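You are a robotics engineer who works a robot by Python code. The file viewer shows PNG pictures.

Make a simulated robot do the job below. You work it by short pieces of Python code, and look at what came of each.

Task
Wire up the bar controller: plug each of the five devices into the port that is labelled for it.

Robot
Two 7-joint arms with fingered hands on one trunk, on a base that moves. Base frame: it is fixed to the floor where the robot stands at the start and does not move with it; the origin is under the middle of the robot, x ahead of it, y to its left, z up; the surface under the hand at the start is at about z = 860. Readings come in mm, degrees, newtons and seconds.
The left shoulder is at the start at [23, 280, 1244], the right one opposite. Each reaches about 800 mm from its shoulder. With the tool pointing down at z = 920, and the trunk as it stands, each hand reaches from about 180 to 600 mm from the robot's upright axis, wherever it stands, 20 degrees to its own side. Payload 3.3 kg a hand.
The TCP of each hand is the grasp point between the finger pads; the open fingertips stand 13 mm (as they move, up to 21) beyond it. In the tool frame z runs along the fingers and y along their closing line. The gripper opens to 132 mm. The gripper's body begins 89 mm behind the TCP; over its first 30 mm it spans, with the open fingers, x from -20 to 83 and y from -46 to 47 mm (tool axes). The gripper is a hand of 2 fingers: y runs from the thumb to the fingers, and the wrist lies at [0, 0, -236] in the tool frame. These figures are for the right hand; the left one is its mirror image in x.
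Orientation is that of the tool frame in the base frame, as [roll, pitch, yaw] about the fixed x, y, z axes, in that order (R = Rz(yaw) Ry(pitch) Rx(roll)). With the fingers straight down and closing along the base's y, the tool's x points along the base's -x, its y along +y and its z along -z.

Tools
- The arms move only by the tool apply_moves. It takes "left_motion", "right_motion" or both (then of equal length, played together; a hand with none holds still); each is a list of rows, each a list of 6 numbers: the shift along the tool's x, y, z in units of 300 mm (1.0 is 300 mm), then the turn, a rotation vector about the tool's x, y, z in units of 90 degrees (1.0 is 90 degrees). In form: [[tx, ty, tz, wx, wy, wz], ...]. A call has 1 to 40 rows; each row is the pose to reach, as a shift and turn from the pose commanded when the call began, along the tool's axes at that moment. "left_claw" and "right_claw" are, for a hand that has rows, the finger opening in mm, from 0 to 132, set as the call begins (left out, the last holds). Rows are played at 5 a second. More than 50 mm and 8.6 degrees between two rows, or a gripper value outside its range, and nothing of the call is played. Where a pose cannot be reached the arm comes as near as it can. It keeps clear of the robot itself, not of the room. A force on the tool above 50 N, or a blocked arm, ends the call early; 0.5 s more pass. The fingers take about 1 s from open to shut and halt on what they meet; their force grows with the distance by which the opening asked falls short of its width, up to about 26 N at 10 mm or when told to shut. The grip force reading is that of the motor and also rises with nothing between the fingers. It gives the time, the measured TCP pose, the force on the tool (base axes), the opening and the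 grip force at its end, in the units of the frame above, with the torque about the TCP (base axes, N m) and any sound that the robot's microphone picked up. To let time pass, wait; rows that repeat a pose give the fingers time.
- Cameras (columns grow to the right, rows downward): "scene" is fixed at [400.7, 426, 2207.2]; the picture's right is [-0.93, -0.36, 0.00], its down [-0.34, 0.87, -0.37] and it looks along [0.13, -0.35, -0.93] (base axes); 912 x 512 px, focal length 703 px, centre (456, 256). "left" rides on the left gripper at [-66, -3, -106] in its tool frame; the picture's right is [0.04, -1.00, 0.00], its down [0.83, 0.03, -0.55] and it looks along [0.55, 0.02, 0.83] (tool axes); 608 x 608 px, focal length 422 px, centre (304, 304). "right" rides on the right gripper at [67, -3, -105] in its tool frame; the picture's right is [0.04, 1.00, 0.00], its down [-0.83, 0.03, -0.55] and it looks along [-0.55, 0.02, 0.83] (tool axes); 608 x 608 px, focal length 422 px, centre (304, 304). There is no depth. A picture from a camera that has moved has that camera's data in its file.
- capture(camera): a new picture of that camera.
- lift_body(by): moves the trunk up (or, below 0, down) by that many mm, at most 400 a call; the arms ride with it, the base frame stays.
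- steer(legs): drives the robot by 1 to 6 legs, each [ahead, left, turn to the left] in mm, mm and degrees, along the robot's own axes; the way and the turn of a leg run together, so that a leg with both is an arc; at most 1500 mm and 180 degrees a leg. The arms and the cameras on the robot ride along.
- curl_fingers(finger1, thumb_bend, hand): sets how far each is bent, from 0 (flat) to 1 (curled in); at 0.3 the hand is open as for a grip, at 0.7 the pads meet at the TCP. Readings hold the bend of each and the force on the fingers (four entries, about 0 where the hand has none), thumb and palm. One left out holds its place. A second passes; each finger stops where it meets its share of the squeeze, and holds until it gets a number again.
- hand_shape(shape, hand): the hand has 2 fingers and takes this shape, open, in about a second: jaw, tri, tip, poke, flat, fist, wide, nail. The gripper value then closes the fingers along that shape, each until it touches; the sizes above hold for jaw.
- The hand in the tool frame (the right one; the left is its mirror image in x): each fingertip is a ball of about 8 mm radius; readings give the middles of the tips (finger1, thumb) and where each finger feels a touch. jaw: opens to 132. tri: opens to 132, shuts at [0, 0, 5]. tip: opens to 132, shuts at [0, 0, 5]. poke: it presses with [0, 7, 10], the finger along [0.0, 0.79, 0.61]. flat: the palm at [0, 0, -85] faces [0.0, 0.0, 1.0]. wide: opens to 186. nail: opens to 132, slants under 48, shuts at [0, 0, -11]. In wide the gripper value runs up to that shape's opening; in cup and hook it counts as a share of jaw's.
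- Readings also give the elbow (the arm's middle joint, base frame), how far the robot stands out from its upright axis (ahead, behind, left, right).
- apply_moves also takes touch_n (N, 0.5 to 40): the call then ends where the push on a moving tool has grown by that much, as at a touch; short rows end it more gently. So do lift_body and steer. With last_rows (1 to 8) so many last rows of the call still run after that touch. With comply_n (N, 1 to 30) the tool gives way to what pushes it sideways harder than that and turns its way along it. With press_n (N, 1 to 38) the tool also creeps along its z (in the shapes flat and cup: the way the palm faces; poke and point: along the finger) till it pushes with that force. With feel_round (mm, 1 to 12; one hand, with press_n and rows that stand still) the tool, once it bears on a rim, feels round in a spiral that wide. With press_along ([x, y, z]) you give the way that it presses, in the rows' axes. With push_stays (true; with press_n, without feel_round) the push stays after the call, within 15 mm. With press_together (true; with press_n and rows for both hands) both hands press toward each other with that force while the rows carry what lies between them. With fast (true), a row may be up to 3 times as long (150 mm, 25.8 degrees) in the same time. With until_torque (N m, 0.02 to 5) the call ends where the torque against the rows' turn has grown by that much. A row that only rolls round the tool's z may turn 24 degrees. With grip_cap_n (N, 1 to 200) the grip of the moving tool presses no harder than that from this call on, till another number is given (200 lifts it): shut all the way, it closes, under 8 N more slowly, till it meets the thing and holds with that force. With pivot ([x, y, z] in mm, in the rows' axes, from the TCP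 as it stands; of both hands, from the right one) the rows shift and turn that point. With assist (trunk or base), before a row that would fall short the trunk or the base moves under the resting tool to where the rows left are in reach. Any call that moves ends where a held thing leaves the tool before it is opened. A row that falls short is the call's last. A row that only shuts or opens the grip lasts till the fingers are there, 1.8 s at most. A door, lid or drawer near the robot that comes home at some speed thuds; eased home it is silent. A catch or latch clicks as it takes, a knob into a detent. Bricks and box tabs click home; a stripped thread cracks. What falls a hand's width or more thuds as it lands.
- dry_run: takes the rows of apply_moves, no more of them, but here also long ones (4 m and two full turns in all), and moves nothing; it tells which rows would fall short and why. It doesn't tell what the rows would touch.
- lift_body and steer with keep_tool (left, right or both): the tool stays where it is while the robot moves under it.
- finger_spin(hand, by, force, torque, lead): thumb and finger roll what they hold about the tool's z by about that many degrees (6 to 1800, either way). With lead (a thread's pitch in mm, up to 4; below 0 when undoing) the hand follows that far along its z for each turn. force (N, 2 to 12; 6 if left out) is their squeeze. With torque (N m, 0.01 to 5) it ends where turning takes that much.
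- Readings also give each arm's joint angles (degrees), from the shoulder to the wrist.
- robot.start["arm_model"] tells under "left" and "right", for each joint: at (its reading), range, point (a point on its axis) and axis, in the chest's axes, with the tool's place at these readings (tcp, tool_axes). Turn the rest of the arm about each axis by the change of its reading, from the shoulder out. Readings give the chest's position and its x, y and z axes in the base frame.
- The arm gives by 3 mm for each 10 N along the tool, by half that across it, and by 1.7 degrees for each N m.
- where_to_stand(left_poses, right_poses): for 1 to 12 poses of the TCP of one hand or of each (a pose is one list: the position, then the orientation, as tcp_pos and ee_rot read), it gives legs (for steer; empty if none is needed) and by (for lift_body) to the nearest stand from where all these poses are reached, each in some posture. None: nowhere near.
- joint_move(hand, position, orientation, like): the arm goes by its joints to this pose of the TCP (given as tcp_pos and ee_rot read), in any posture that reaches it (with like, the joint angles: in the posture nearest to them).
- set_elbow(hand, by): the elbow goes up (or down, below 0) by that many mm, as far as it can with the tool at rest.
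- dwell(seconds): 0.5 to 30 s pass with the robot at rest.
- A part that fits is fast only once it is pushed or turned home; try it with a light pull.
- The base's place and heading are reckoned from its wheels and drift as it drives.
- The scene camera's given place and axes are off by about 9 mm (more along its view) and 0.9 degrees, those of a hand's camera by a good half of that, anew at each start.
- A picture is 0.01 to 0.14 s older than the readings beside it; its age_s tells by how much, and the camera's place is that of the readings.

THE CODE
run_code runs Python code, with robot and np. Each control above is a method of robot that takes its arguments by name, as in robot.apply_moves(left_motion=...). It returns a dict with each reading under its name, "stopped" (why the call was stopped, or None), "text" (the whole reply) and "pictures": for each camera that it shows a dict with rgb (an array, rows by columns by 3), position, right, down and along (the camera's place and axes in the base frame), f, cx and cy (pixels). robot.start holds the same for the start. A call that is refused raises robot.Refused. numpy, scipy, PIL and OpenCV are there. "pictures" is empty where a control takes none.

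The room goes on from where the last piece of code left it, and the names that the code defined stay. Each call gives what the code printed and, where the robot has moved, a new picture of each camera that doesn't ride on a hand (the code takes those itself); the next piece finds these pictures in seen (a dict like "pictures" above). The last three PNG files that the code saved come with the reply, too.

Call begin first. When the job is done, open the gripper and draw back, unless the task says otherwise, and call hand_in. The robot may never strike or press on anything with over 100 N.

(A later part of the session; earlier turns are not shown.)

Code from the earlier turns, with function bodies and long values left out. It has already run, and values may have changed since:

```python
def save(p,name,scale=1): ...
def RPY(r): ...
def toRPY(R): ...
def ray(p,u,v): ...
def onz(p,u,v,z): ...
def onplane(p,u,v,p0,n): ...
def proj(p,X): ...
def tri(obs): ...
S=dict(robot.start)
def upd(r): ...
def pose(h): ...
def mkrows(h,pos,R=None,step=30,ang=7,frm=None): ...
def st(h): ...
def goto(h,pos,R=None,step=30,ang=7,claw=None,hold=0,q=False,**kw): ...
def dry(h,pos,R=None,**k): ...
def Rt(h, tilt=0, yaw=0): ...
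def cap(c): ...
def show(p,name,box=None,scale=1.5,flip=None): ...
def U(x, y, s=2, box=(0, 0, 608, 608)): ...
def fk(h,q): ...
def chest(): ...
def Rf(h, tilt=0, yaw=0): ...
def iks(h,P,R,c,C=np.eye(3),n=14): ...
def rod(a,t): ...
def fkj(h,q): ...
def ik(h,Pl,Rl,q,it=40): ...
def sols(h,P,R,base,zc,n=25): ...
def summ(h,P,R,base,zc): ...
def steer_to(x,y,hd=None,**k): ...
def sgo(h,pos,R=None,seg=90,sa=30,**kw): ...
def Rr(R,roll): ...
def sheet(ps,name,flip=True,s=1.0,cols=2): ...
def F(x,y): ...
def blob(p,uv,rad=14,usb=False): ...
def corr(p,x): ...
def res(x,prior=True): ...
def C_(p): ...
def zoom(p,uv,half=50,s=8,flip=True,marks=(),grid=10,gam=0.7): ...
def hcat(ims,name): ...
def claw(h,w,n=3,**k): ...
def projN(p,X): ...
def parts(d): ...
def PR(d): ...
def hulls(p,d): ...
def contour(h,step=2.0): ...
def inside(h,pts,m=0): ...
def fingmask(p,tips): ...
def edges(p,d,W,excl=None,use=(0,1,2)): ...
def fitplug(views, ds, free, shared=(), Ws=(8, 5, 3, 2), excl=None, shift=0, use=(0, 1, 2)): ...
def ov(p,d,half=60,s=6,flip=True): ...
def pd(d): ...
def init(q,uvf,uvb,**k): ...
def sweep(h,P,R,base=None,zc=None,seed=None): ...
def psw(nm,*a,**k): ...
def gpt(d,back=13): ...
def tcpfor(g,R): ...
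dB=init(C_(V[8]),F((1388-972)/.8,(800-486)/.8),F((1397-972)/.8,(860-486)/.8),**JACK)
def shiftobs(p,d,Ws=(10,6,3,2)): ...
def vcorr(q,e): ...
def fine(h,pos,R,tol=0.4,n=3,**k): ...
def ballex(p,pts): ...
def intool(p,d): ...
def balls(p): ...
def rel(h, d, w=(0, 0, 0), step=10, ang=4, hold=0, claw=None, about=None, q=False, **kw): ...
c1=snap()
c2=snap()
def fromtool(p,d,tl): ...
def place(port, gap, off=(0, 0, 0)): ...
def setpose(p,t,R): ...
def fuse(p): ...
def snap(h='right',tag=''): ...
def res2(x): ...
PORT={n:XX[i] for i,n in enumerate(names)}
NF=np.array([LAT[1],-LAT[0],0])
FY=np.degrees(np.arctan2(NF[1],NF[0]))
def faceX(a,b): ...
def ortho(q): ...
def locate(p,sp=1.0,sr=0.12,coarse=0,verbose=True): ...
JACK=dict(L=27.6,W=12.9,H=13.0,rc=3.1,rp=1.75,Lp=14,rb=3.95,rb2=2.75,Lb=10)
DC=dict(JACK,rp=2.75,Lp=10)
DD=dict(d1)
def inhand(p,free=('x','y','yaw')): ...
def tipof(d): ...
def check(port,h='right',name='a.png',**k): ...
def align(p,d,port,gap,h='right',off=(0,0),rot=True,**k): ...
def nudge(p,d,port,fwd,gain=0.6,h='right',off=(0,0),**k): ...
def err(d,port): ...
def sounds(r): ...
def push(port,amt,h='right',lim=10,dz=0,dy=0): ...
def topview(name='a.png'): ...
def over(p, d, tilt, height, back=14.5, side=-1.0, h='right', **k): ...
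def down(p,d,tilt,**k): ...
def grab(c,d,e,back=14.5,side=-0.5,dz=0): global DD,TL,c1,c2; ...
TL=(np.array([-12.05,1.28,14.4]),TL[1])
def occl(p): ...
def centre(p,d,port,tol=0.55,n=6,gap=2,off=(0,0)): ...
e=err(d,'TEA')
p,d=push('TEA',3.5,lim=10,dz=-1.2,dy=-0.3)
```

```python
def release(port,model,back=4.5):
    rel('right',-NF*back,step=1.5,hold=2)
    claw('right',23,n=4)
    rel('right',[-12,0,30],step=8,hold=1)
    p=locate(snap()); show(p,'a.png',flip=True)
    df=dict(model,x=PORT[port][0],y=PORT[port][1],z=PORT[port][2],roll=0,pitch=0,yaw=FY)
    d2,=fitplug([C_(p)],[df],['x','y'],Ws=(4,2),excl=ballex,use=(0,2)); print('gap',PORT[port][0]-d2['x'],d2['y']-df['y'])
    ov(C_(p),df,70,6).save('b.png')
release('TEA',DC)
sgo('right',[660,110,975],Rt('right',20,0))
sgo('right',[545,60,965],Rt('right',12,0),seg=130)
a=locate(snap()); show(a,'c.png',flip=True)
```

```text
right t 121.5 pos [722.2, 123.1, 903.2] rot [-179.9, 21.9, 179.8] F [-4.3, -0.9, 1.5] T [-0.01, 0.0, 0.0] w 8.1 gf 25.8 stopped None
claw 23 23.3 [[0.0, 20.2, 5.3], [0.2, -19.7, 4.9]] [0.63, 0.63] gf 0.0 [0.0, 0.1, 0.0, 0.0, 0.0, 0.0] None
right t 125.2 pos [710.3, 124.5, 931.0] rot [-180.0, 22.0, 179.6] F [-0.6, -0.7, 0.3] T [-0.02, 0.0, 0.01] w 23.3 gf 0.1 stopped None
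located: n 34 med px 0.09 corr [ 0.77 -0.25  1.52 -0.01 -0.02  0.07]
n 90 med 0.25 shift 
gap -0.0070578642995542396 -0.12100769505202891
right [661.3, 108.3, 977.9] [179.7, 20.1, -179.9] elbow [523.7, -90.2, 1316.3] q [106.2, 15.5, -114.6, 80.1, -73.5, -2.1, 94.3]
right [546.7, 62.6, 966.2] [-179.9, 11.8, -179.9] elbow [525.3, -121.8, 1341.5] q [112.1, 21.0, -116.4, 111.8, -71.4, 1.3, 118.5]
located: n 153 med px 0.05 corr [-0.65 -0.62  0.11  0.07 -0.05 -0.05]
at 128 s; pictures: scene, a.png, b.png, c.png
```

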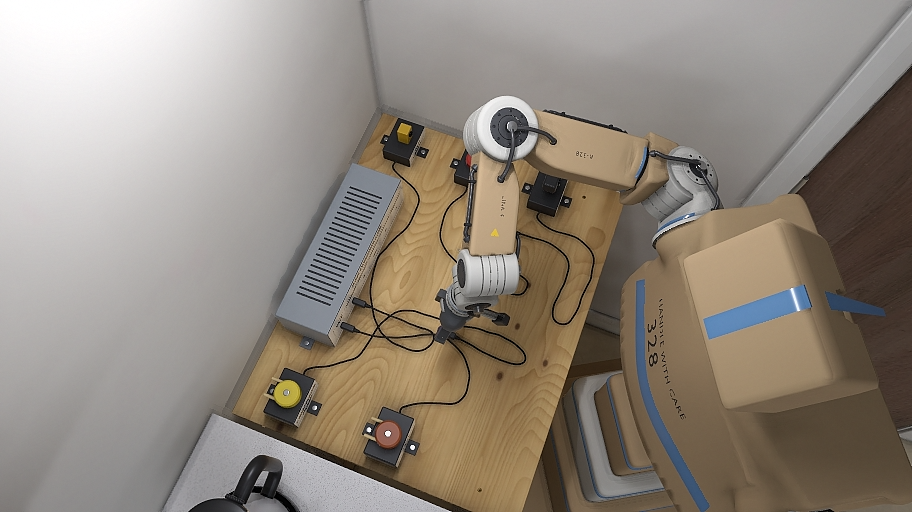

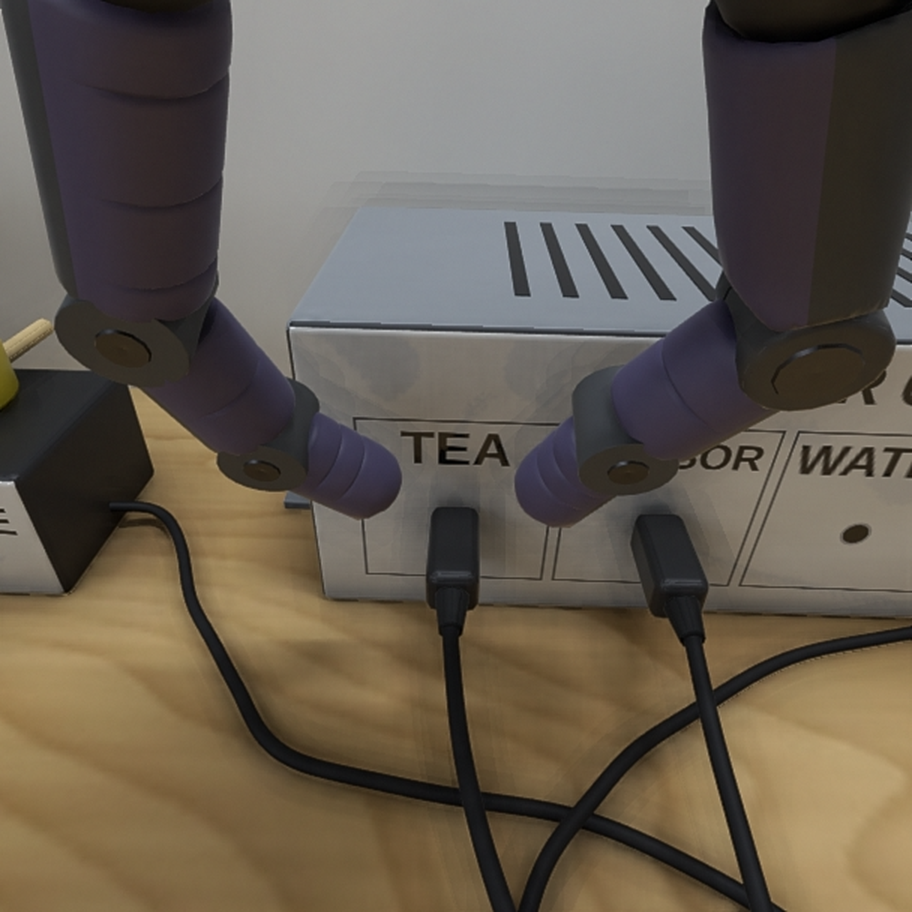

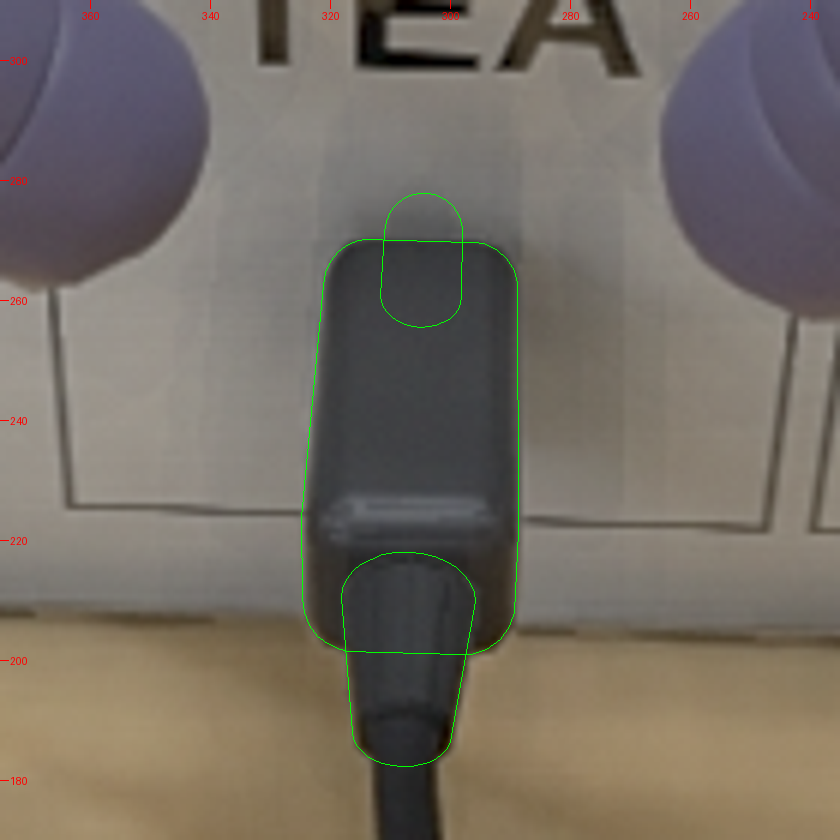

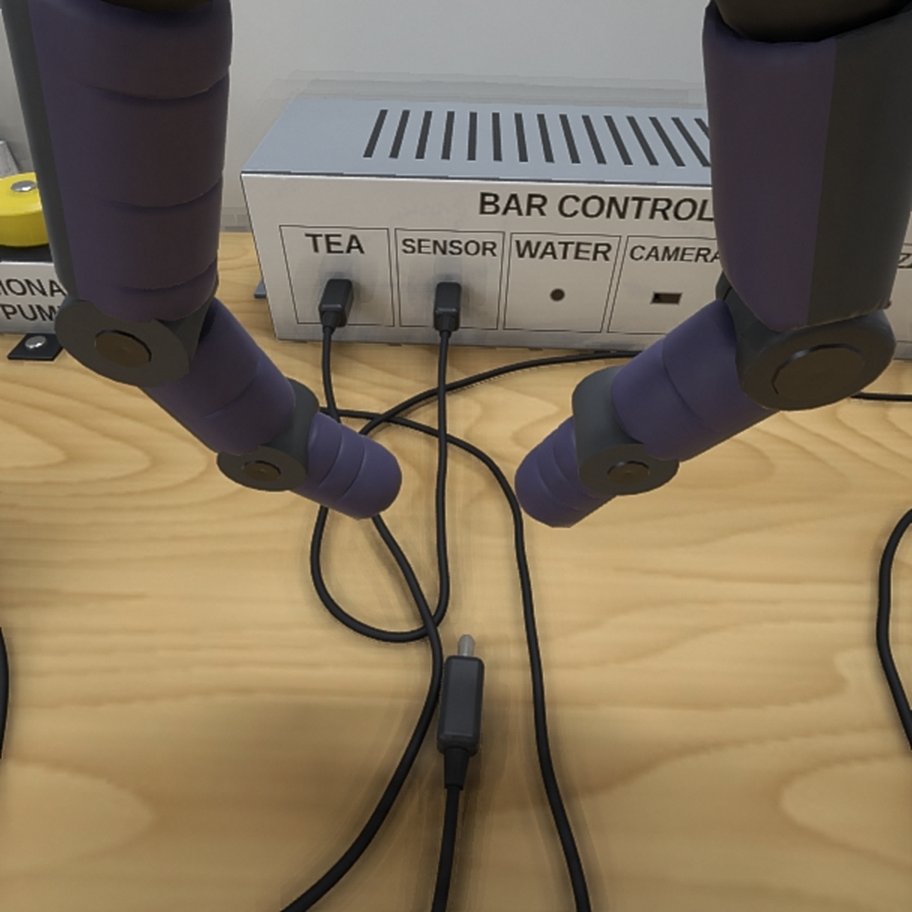

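```python
T=dict(pB=[559,-112,875],oB=[722,-145,902],pU=[503,-192,874],oC=[722,-37,902],pL=[500,60,875],oL=[722,-91,902])
def psw2(nm,*a,**k):
    o=sweep(*a,**k)
    if not o: print('  ',nm,'none'); return
    o=[s for s in o if s[1][2]>1150]
    if not o: print('  ',nm,'low only'); return
    m=min(o,key=lambda s:abs(s[0][2]+125))
    print('  ',nm,'elbow y %d..%d'%(o[0][1][1],o[-1][1][1]),'typ',np.round(m[1]).astype(int),np.round(m[0]).astype(int))
for base,zc,t in [((75,45,15),1245,25),((80,45,20),1245,22),((60,45,10),1200,28),((20,70,10),1245,25),((0,90,0),1245,25)]:
    print(base,zc,t)
    for k,P in T.items(): psw2(k,'right',P,Rt('right',t),base,zc)
```

```text
(75, 45, 15) 1245 25
   pB elbow y -238..-310 typ [ 455 -281 1263] [  98   32 -124  113  -61  -30   93]
   oB elbow y -245..-279 typ [ 457 -267 1262] [  98   29 -125   69  -49   -5   59]
   pU elbow y -340..-389 typ [ 420 -370 1248] [  96   50 -125  130  -64  -41   90]
   oC elbow y -151..-189 typ [ 457 -168 1249] [  95    9 -124   53  -53    0   65]
   pL elbow y -41..-114 typ [ 429  -89 1273] [  99   -7 -125   97  -66  -17  119]
   oL elbow y -198..-236 typ [ 461 -219 1261] [  97   19 -126   63  -50   -2   64]
(80, 45, 20) 1245 22
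   pB elbow y -241..-306 typ [ 480 -281 1265] [  99   39 -125  118  -63  -29   96]
   oB elbow y -253..-285 typ [ 481 -276 1270] [ 100   37 -125   76  -52   -5   61]
   pU elbow y -344..-386 typ [ 442 -370 1247] [  97   58 -125  135  -66  -40   93]
   oC elbow y -157..-192 typ [ 487 -178 1263] [  98   18 -125   63  -54    0   69]
   pL elbow y -37..-106 typ [ 457  -81 1282] [ 101   -2 -126  103  -65  -16  124]
   oL elbow y -206..-239 typ [ 488 -228 1270] [ 100   28 -126   71  -53   -3   67]
(60, 45, 10) 1200 28
   pB elbow y -238..-310 typ [ 413 -281 1256] [ 106   25 -125  110  -59  -24   92]
   oB elbow y -234..-266 typ [ 420 -252 1235] [ 101   19 -126   60  -49    1   57]
   pU elbow y -336..-389 typ [ 383 -369 1245] [ 106   43 -126  129  -64  -34   90]
   oC elbow y -141..-171 typ [ 412 -146 1209] [  96   -2 -124   37  -55    7   58]
   pL elbow y -67..-122 typ [ 385  -97 1265] [ 107  -12 -124   94  -63  -12  116]
   oL elbow y -190..-220 typ [ 421 -204 1228] [ 100   10 -126   53  -51    3   60]
(20, 70, 10) 1245 25
   pB elbow y -236..-298 typ [ 375 -271 1264] [  98   28 -126   94  -51  -20   74]
   oB none
   pU elbow y -332..-381 typ [ 335 -362 1259] [  99   48 -126  113  -51  -30   69]
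   oC none
   pL elbow y -66..-138 typ [ 366 -105 1266] [  98   -5 -125   84  -59  -14  100]
   oL none
(0, 90, 0) 1245 25
   pB elbow y -209..-262 typ [ 311 -239 1251] [  95   14 -125   73  -46   -8   62]
   oB none
   pU elbow y -299..-352 typ [ 277 -333 1258] [  97   34 -125   94  -46  -18   58]
   oC none
   pL elbow y -71..-131 typ [ 301 -101 1248] [  95  -13 -125   66  -55   -8   83]
   oL none
at 128 s; pictures: none, as the robot has not moved
```

```python
sgo('right',[560,70,990],Rt('right',18,13))
steer_to(78,45,17); print(S['right_elbow'],S['right_tcp_pos'],S['stands out'])
a=locate(snap(),sp=6,sr=0.6,coarse=15); show(a,'a.png',flip=True)
```

```text
right [557.6, 67.0, 987.0] [-179.9, 17.7, -167.3] elbow [523.7, -128.8, 1356.1] q [115.5, 22.4, -116.3, 116.6, -71.4, -3.6, 109.0]
base [79.4, 45.9, 17.3] None 130.7
[456.4, -223.0, 1358.0] [534.6, -39.0, 988.8] [432.0, 302.0, 452.0, 433.0]
located: n 172 med px 0.06 corr [ 0.61 -0.07 -1.41  0.02  0.02 -0.05]
at 131 s; pictures: scene, a.png
```

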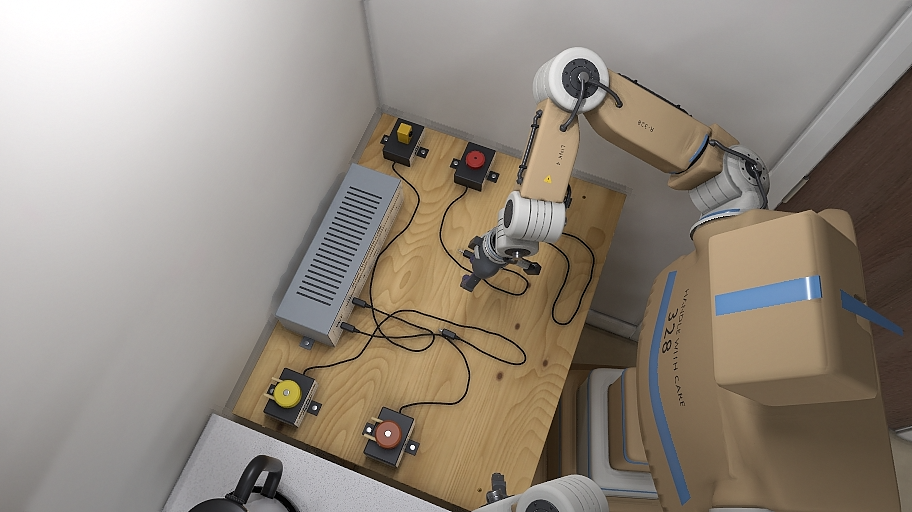

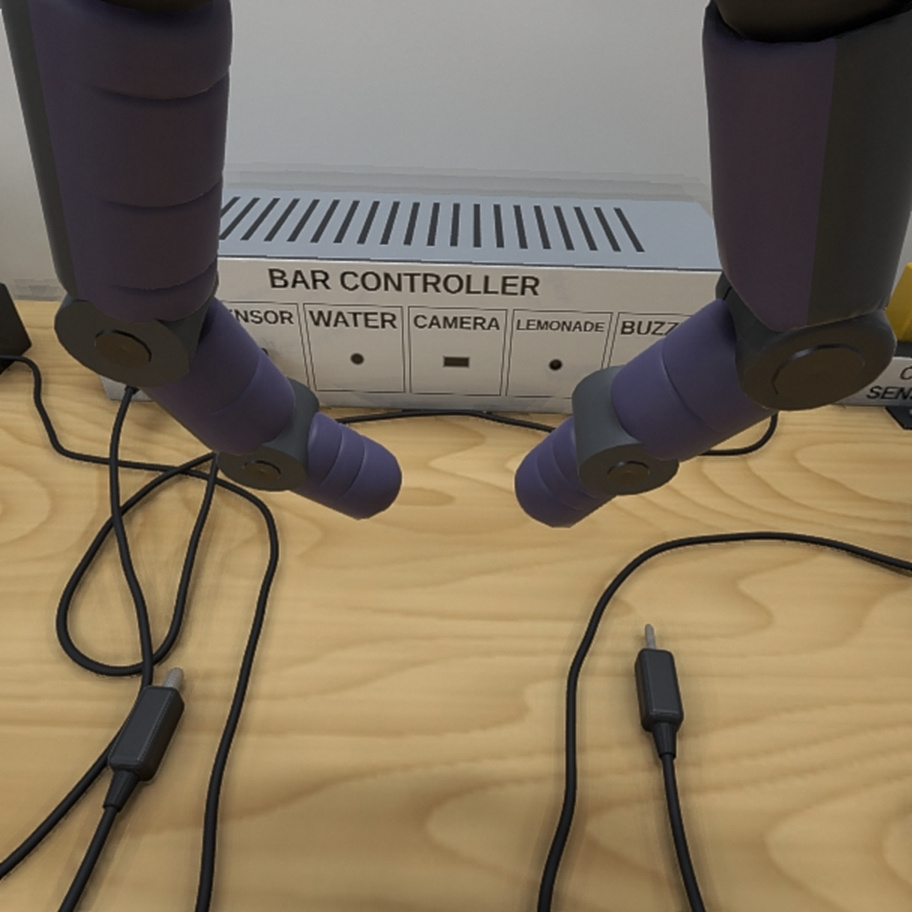

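```python
dB=dict(dB,**JACK); dB['z']=866.4
dB,=fitplug([C_(a)],[dB],['x','y','yaw'],Ws=(8,5,3),use=(0,2)); pd(dB)
def elb(): print('elbow',S['right_elbow'],'q',S['right_joint angles'])
R=Rt('right',24,dB['yaw'])
sgo('right',[555,-60,935],R,seg=50)
r=upd(robot.set_elbow(hand='right',by=30)); print(S['stopped']); elb()
```

```text
n 80 med 0.24 shift 
{'L': 27.6, 'W': 12.9, 'H': 13.0, 'rc': 3.1, 'rp': 1.75, 'Lp': 14.0, 'rb': 3.95, 'rb2': 2.75, 'Lb': 10.0, 'roll': 0.0, 'pitch': 0.0, 'x': 574.87, 'y': -113.17, 'z': 866.4, 'yaw': -5.76}
right [555.2, -57.5, 935.5] [-179.9, 23.8, 174.1] elbow [469.4, -212.5, 1318.4] q [107.7, 21.1, -121.5, 115.4, -70.9, -18.0, 115.4]
None
elbow [462.8, -196.5, 1347.1] q [113.8, 16.6, -131.2, 116.3, -61.4, -15.6, 117.8]
at 133 s; pictures: scene
```

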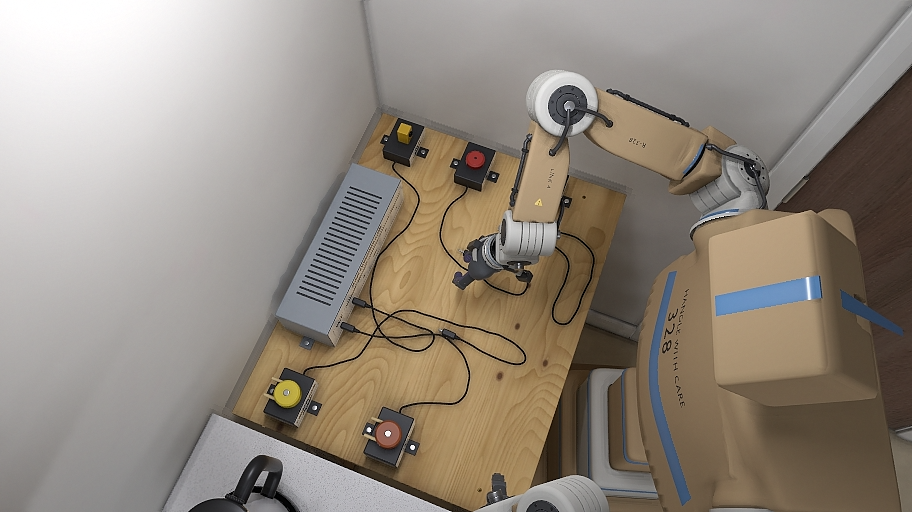

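```python
ok=sgo('right',tcpfor(gpt(dB,14.5)+[0,-1,25],R),R,seg=25)
if ok:
    b=locate(snap()); dB,=fitplug([C_(b)],[dB],['x','y','yaw'],Ws=(6,3),use=(0,2),excl=ballex); pd(dB)
    c,dB,e=down(b,dB,24); elb(); show(c,'b.png',flip=True); ov(C_(c),dB,80,6).save('a.png')
```

```text
right [557.8, -113.0, 894.9] [180.0, 23.9, 174.2] elbow [470.3, -266.2, 1288.4] q [103.2, 30.9, -127.4, 117.9, -64.7, -27.4, 107.4]
located: n 95 med px 0.06 corr [ 0.17 -0.74  0.04 -0.04  0.02  0.01]
n 102 med 0.2 shift 
{'L': 27.6, 'W': 12.9, 'H': 13.0, 'rc': 3.1, 'rp': 1.75, 'Lp': 14.0, 'rb': 3.95, 'rb2': 2.75, 'Lb': 10.0, 'roll': 0.0, 'pitch': 0.0, 'x': 575.21, 'y': -113.29, 'z': 866.4, 'yaw': -5.68}
move [  0.5    1.01 -25.28] [ 0.03 -0.09  0.08]
right t 139.3 pos [559.9, -111.8, 875.6] rot [180.0, 24.3, 174.7] F [0.2, -1.8, 2.6] T [-0.11, 0.02, -0.03] w 23.7 gf 0.1 stopped stopped in row 18 (right hand): the force on the tool changed by as much as was asked; the commanded pose now lies on the row's line, as far along as the tool got
located: n 86 med px 0.06 corr [ 0.42 -1.07  0.02 -0.02  0.01 -0.02]
n 104 med 0.24 shift 
{'L': 27.6, 'W': 12.9, 'H': 13.0, 'rc': 3.1, 'rp': 1.75, 'Lp': 14.0, 'rb': 3.95, 'rb2': 2.75, 'Lb': 10.0, 'roll': 0.0, 'pitch': 0.0, 'x': 575.04, 'y': -113.39, 'z': 866.4, 'yaw': -5.57}
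tips rel. to plug front [-13.09  -1.42   4.2 ] ball bottom 862.5989267498261 [0.0, 0.1, 0.0, 0.0, 2.0, 0.0]
elbow [472.7, -269.4, 1268.2] q [97.0, 32.0, -124.3, 114.8, -65.0, -31.4, 103.7]
at 139 s; pictures: scene, b.png, a.png
```

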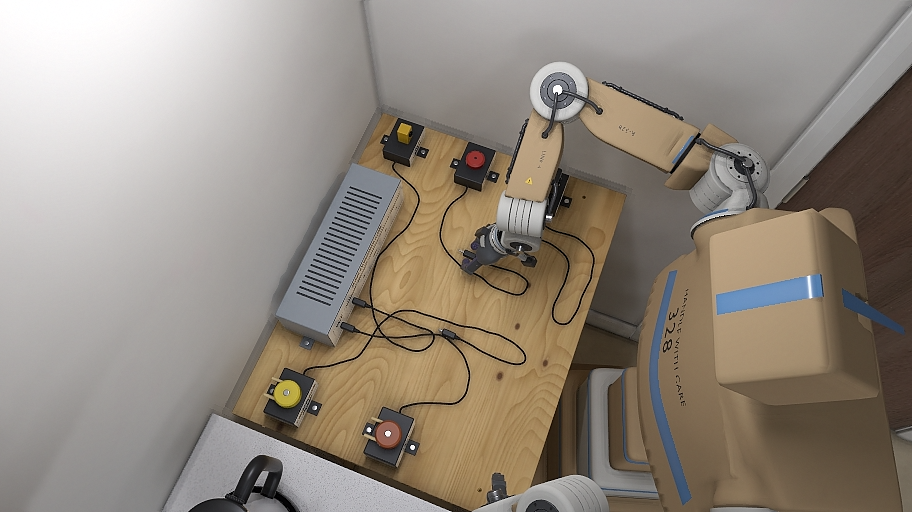

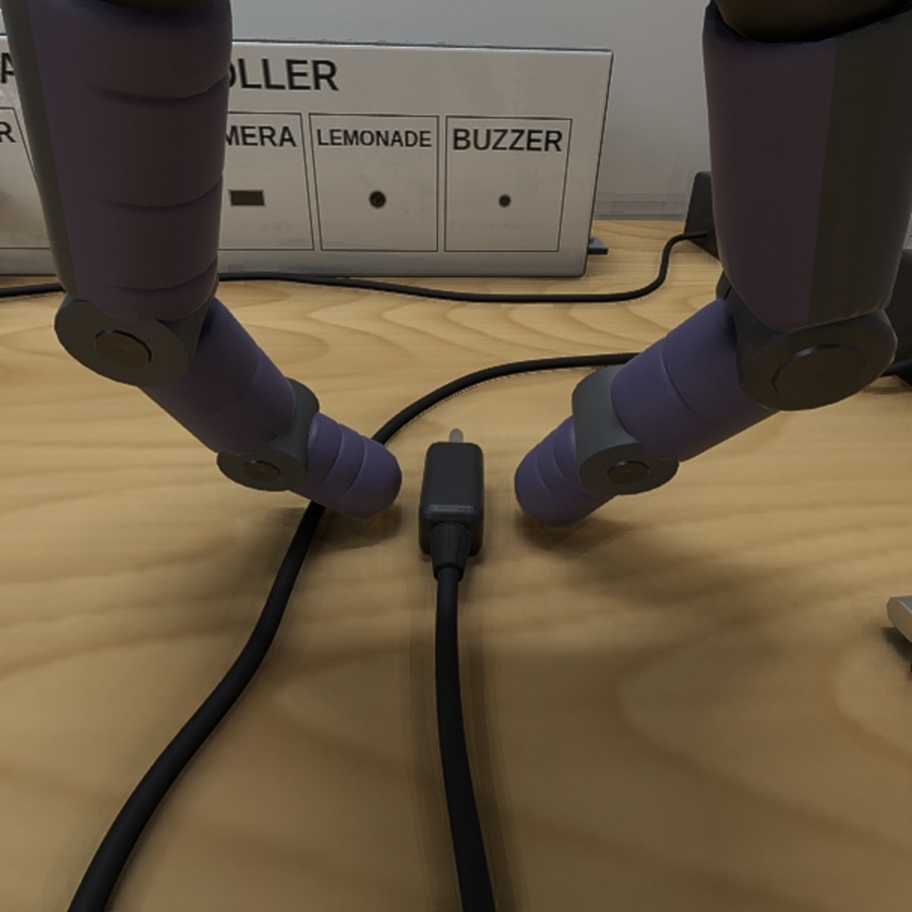

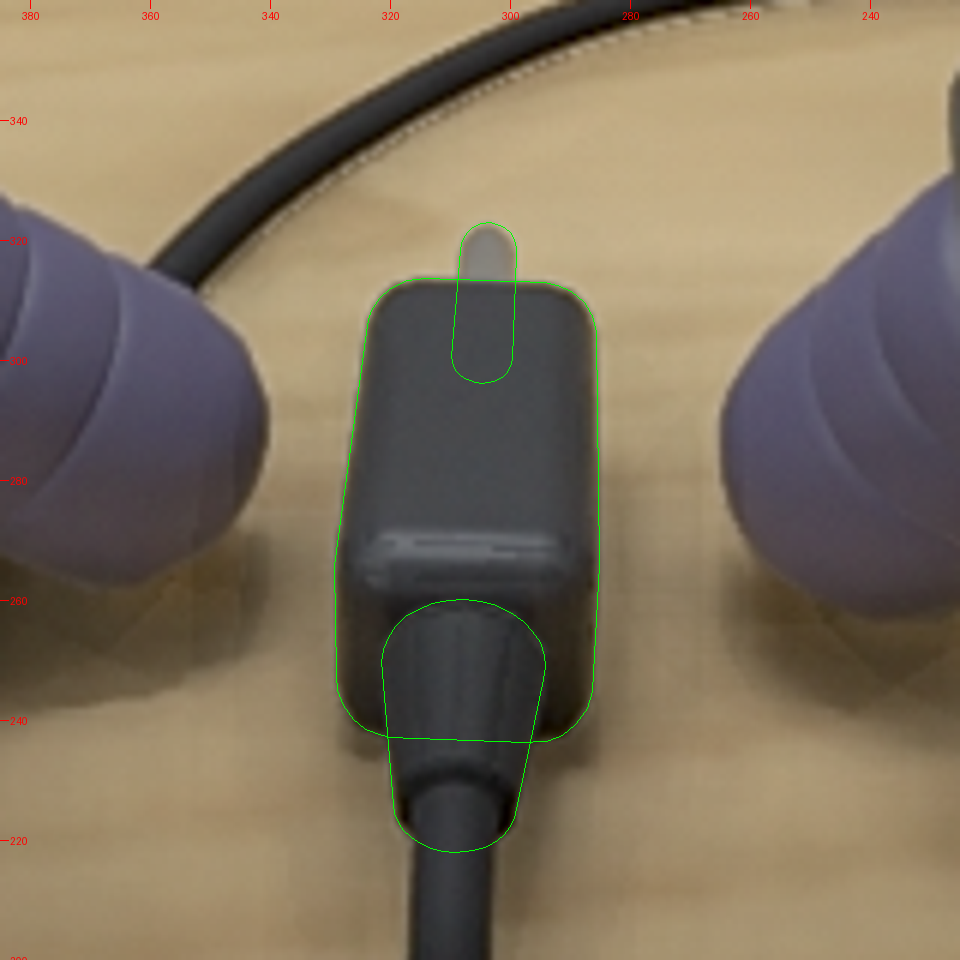

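```python
grab(c,dB,e)
def refit():
    global TL
    out=[]
    for p_ in (c1,c2):
        x,=fitplug([C_(p_)],[fromtool(p_,DD,TL)],['x','y','z','yaw'],Ws=(3,2,2),use=(0,2),excl=ballex); out.append(intool(p_,x)); print(x['z'],out[-1][0],toRPY(out[-1][1]))
    TL=(0.2*TL[0]+0.3*out[0][0]+0.5*out[1][0],out[1][1]); print('TL',TL[0])
refit(); elb()
```

```text
right t 139.7 pos [557.4, -110.9, 874.6] rot [179.9, 24.3, 174.7] F [0.2, -0.9, 1.8] T [-0.08, 0.0, -0.01] w 23.7 gf 0.0 stopped None
claw 0 10.4 [[-0.8, 13.4, 4.8], [0.5, -10.6, 3.7]] [0.67, 0.67] gf 11.7 [11.0, 0.1, 0.0, 0.1, 11.2, 0.0] None
located: n 89 med px 0.07 corr [ 0.68 -0.59 -0.08 -0.08  0.04  0.01]
n 40 med 0.16 shift 
{'L': 27.6, 'W': 12.9, 'H': 13.0, 'rc': 3.1, 'rp': 1.75, 'Lp': 14.0, 'rb': 3.95, 'rb2': 2.75, 'Lb': 10.0, 'roll': 0.0, 'pitch': 0.0, 'x': 576.05, 'y': -112.01, 'z': 866.4, 'yaw': -5.97}
TL [-12.61   1.12  15.65] [ 179.61  -24.23 -179.3 ]
right t 143.8 pos [560.7, -109.8, 888.9] rot [179.8, 24.2, 174.6] F [0.6, -0.3, -1.4] T [0.02, 0.04, -0.04] w 10.4 gf 11.8 stopped None
right t 144.9 pos [573.9, -111.6, 909.4] rot [179.9, 24.2, 174.6] F [-0.3, -0.8, -0.6] T [0.01, 0.01, 0.05] w 9.7 gf 11.7 stopped None
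[9.7, 0.0, 0.0, 0.0, 9.6, 0.0]
n 40 med 0.2 shift 
866.7494533095011 [-12.3    1.01  15.12] [ 179.52  -24.23 -179.08]
n 55 med 0.21 shift 
901.607738340455 [-11.89   0.84  14.61] [ 179.73  -24.23 -179.6 ]
TL [-12.16   0.95  14.97]
elbow [469.2, -275.4, 1288.7] q [101.9, 33.5, -121.6, 115.1, -68.0, -25.9, 102.5]
at 145 s; pictures: scene, a.png
```

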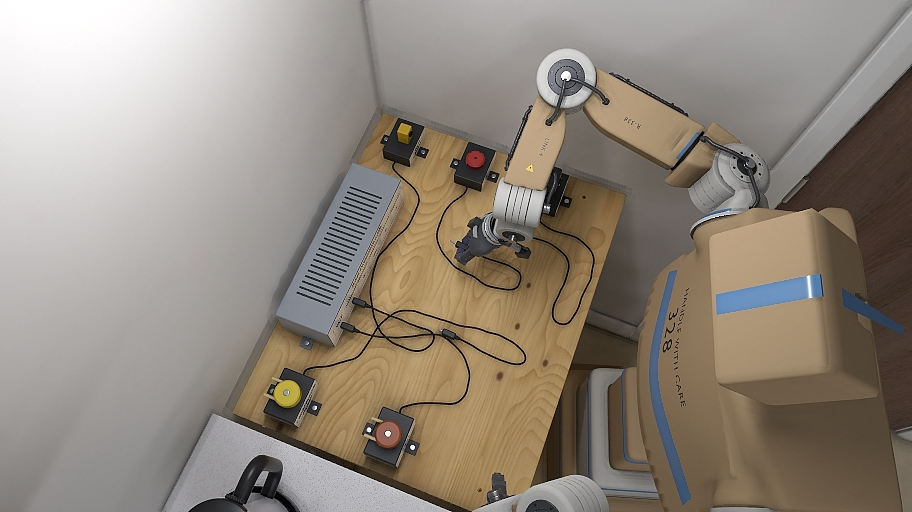

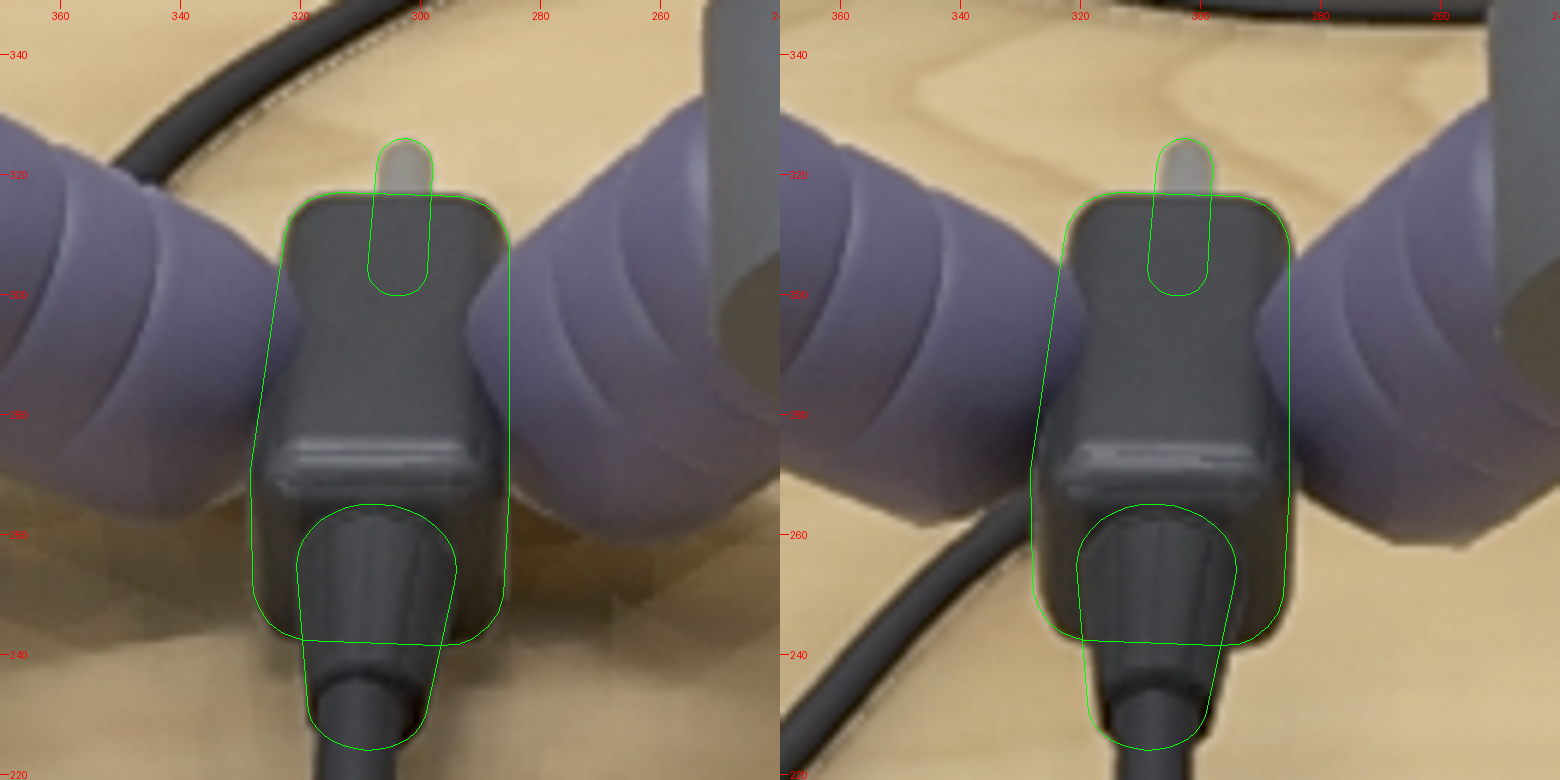

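```python
upd(robot.set_elbow(hand='right',by=25)); elb()
P,R=place('BUZZER',18); P2,_=place('BUZZER',-16); dry('right',P2,R)
ok=sgo('right',[660,-112,910],Rt('right',24.2,-3),step=10,seg=45)
if ok:
    upd(robot.set_elbow(hand='right',by=25)); elb()
    ok=sgo('right',P,R,step=8,seg=20)
if ok:
    p,d=check('BUZZER'); align(p,d,'BUZZER',4); p,d=check('BUZZER'); show(p,'b.png',flip=True); elb()
```

```text
elbow [465.2, -259.3, 1312.3] q [107.4, 29.5, -131.2, 115.6, -60.4, -23.9, 104.7]
every row is in reach
right fingertips at the last pose, as now bent (base frame): [[724.0, -133.0, 899.0], [724.0, -157.0, 899.0]]
right [659.1, -109.0, 910.1] [-179.6, 24.3, 176.7] elbow [466.5, -265.9, 1292.4] q [102.8, 31.2, -125.7, 92.9, -56.9, -15.4, 81.3]
elbow [469.5, -252.1, 1311.5] q [107.3, 27.6, -135.2, 94.1, -50.2, -12.4, 85.4]
HALT None [465.9, -283.0, 1294.0]
right t 152.1 pos [677.0, -136.7, 905.9] rot [179.6, 24.3, 178.8] F [0.6, 0.1, -0.1] T [-0.02, 0.01, 0.0] w 10.7 gf 11.8 stopped None
at 152 s; pictures: scene
```

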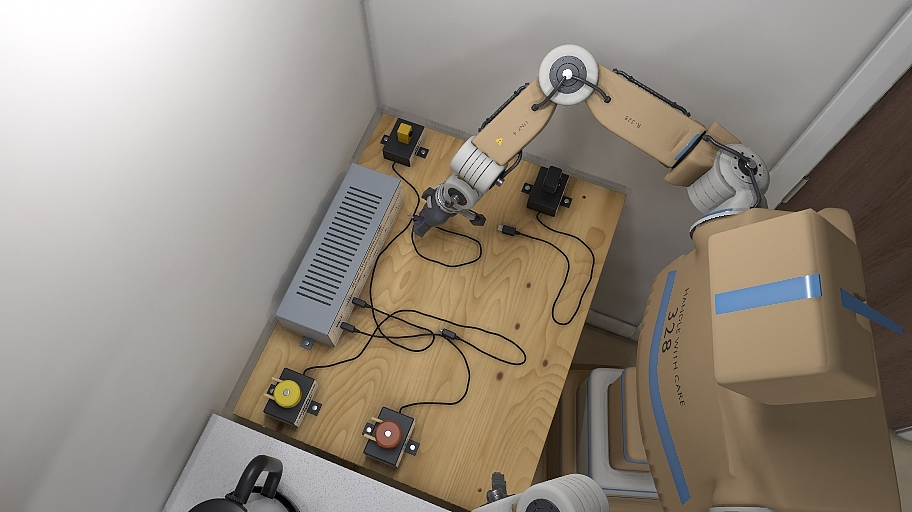

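```python
upd(robot.set_elbow(hand='right',by=25)); elb()
goto('right',P,R,step=6,hold=1); elb()
p,d=check('BUZZER'); align(p,d,'BUZZER',4); p,d=check('BUZZER'); show(p,'b.png',flip=True); elb()
```

```text
elbow [467.5, -261.6, 1319.3] q [109.4, 29.6, -143.0, 92.0, -41.2, -9.4, 79.3]
right t 154.2 pos [687.1, -142.9, 902.3] rot [179.8, 24.1, -179.7] F [0.0, 0.2, -0.5] T [0.02, 0.0, 0.0] w 10.7 gf 11.1 stopped None
elbow [466.4, -276.0, 1308.3] q [107.4, 32.5, -139.7, 88.9, -42.2, -8.5, 73.1]
located: n 50 med px 0.1 corr [ 0.48 -0.66  0.56 -0.02  0.03  0.03]
n 43 med 0.27 shift 
in-hand change {'x': np.float64(-0.01), 'y': np.float64(-0.23), 'yaw': np.float64(0.18)}
tip rel. to port (depth, left, up) [-17.89   1.68   0.35] roll,pitch,yaw err [0.09 0.13 0.41]
move [13.89 -1.73 -0.35] turn [-0.09 -0.13 -0.41]
right t 155.7 pos [701.1, -145.2, 903.7] rot [-179.8, 24.3, 180.0] F [-0.1, -0.5, 0.1] T [0.0, 0.0, -0.03] w 10.7 gf 11.9 stopped None
located: n 42 med px 0.09 corr [ 1.21  0.63  0.3  -0.05 -0.01  0.04]
n 50 med 0.2 shift 
in-hand change {'x': np.float64(0.02), 'y': np.float64(-0.1), 'yaw': np.float64(0.48)}
tip rel. to port (depth, left, up) [-3.66  0.74  1.36] roll,pitch,yaw err [-0.34 -0.11  0.24]
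elbow [466.4, -277.6, 1290.8] q [102.7, 33.6, -132.4, 83.2, -46.5, -8.9, 68.1]
at 156 s; pictures: scene, a.png, b.png
```

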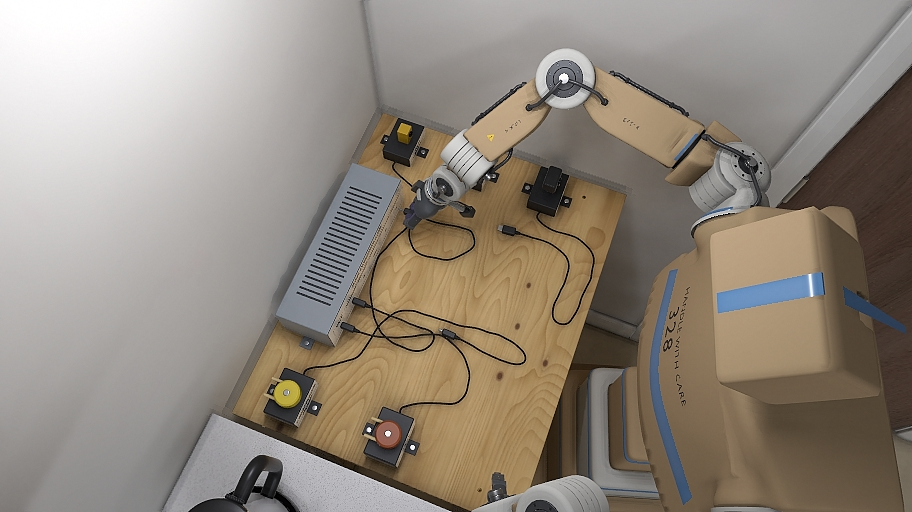

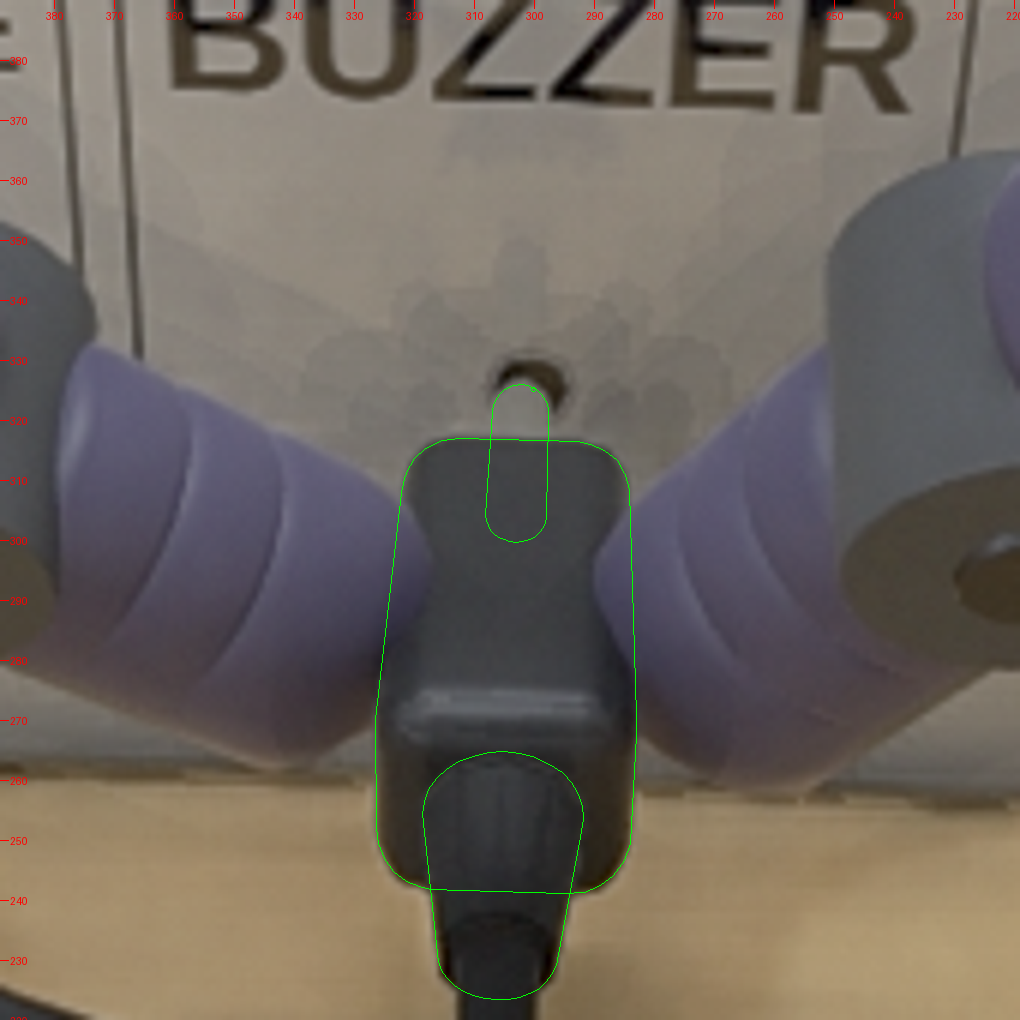

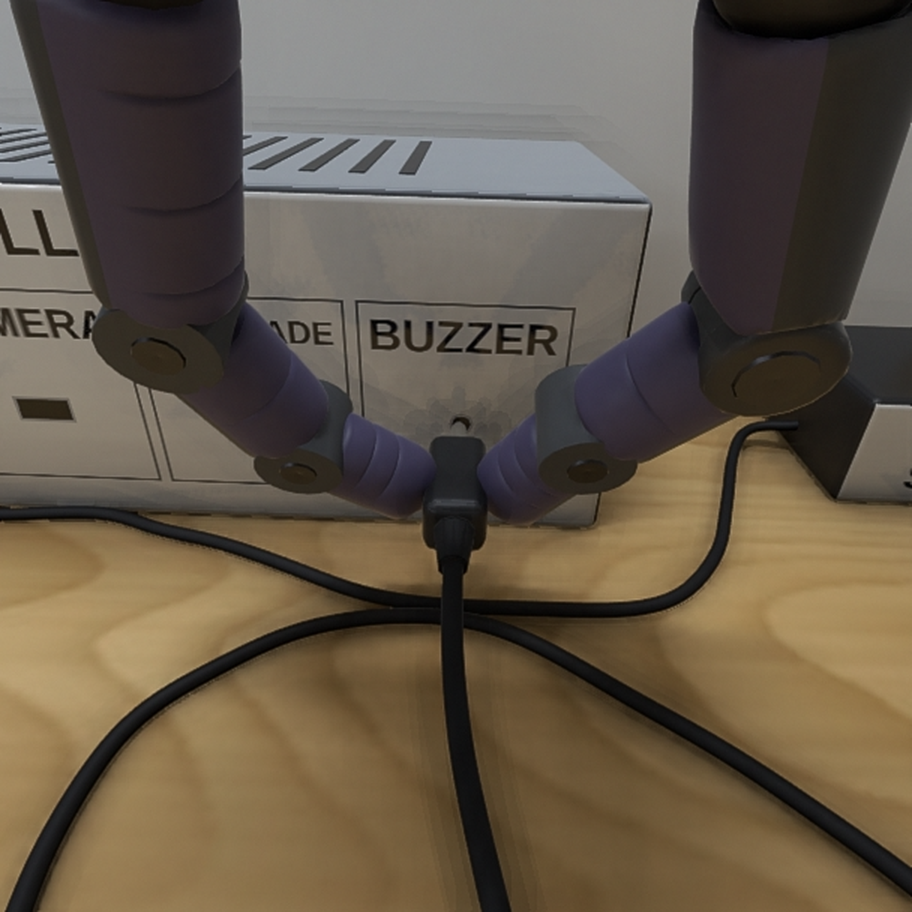

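```python
p,d=centre(p,d,'BUZZER'); elb()
e=err(d,'BUZZER')
if np.hypot(e[1],e[2])<0.8:
    r=nudge(p,d,'BUZZER',6.5,gain=0.5,step=0.7,touch_n=5); print(sounds(r)); p,d=check('BUZZER'); elb()
```

```text
move [ 1.32 -0.52 -0.95]
located: n 40 med px 0.08 corr [ 0.55  0.19  0.08 -0.    0.01  0.04]
n 50 med 0.17 shift 
in-hand change {'x': np.float64(0.01), 'y': np.float64(-0.03), 'yaw': np.float64(0.64)}
tip rel. to port (depth, left, up) [-1.73  1.13  0.07] roll,pitch,yaw err [-0.33 -0.08  0.43]
move [-0.22 -0.79 -0.05]
located: n 38 med px 0.1 corr [ 0.35 -0.44  0.06 -0.    0.02  0.06]
n 50 med 0.14 shift 
in-hand change {'x': np.float64(-0.01), 'y': np.float64(-0.1), 'yaw': np.float64(0.49)}
tip rel. to port (depth, left, up) [-1.68 -1.67 -0.18] roll,pitch,yaw err [-0.32 -0.09  0.24]
move [-0.25  1.17  0.12]
located: n 41 med px 0.09 corr [ 1.12 -0.02  0.79 -0.02  0.01  0.09]
n 50 med 0.17 shift 
in-hand change {'x': np.float64(0.01), 'y': np.float64(0.0), 'yaw': np.float64(0.66)}
tip rel. to port (depth, left, up) [-1.96 -0.08  0.23] roll,pitch,yaw err [-0.32 -0.08  0.44]
elbow [468.6, -284.1, 1284.1] q [102.4, 34.9, -129.0, 83.0, -49.2, -9.4, 66.3]
move [ 6.5   0.02 -0.11]
right t 161.3 pos [708.8, -146.5, 903.0] rot [-179.8, 24.3, 180.0] F [-1.8, 0.5, 0.4] T [0.01, -0.01, -0.01] w 10.5 gf 12.0 stopped None
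[]
located: n 34 med px 0.12 corr [ 1.36  0.53 -0.06 -0.02  0.02  0.08]
n 48 med 0.21 shift 
in-hand change {'x': np.float64(-0.38), 'y': np.float64(0.32), 'yaw': np.float64(1.17)}
tip rel. to port (depth, left, up) [3.87 0.29 0.04] roll,pitch,yaw err [-0.33 -0.04  0.99]
elbow [466.7, -288.0, 1268.0] q [98.2, 36.4, -120.9, 79.7, -53.4, -11.2, 61.4]
at 161 s; pictures: scene, a.png
```

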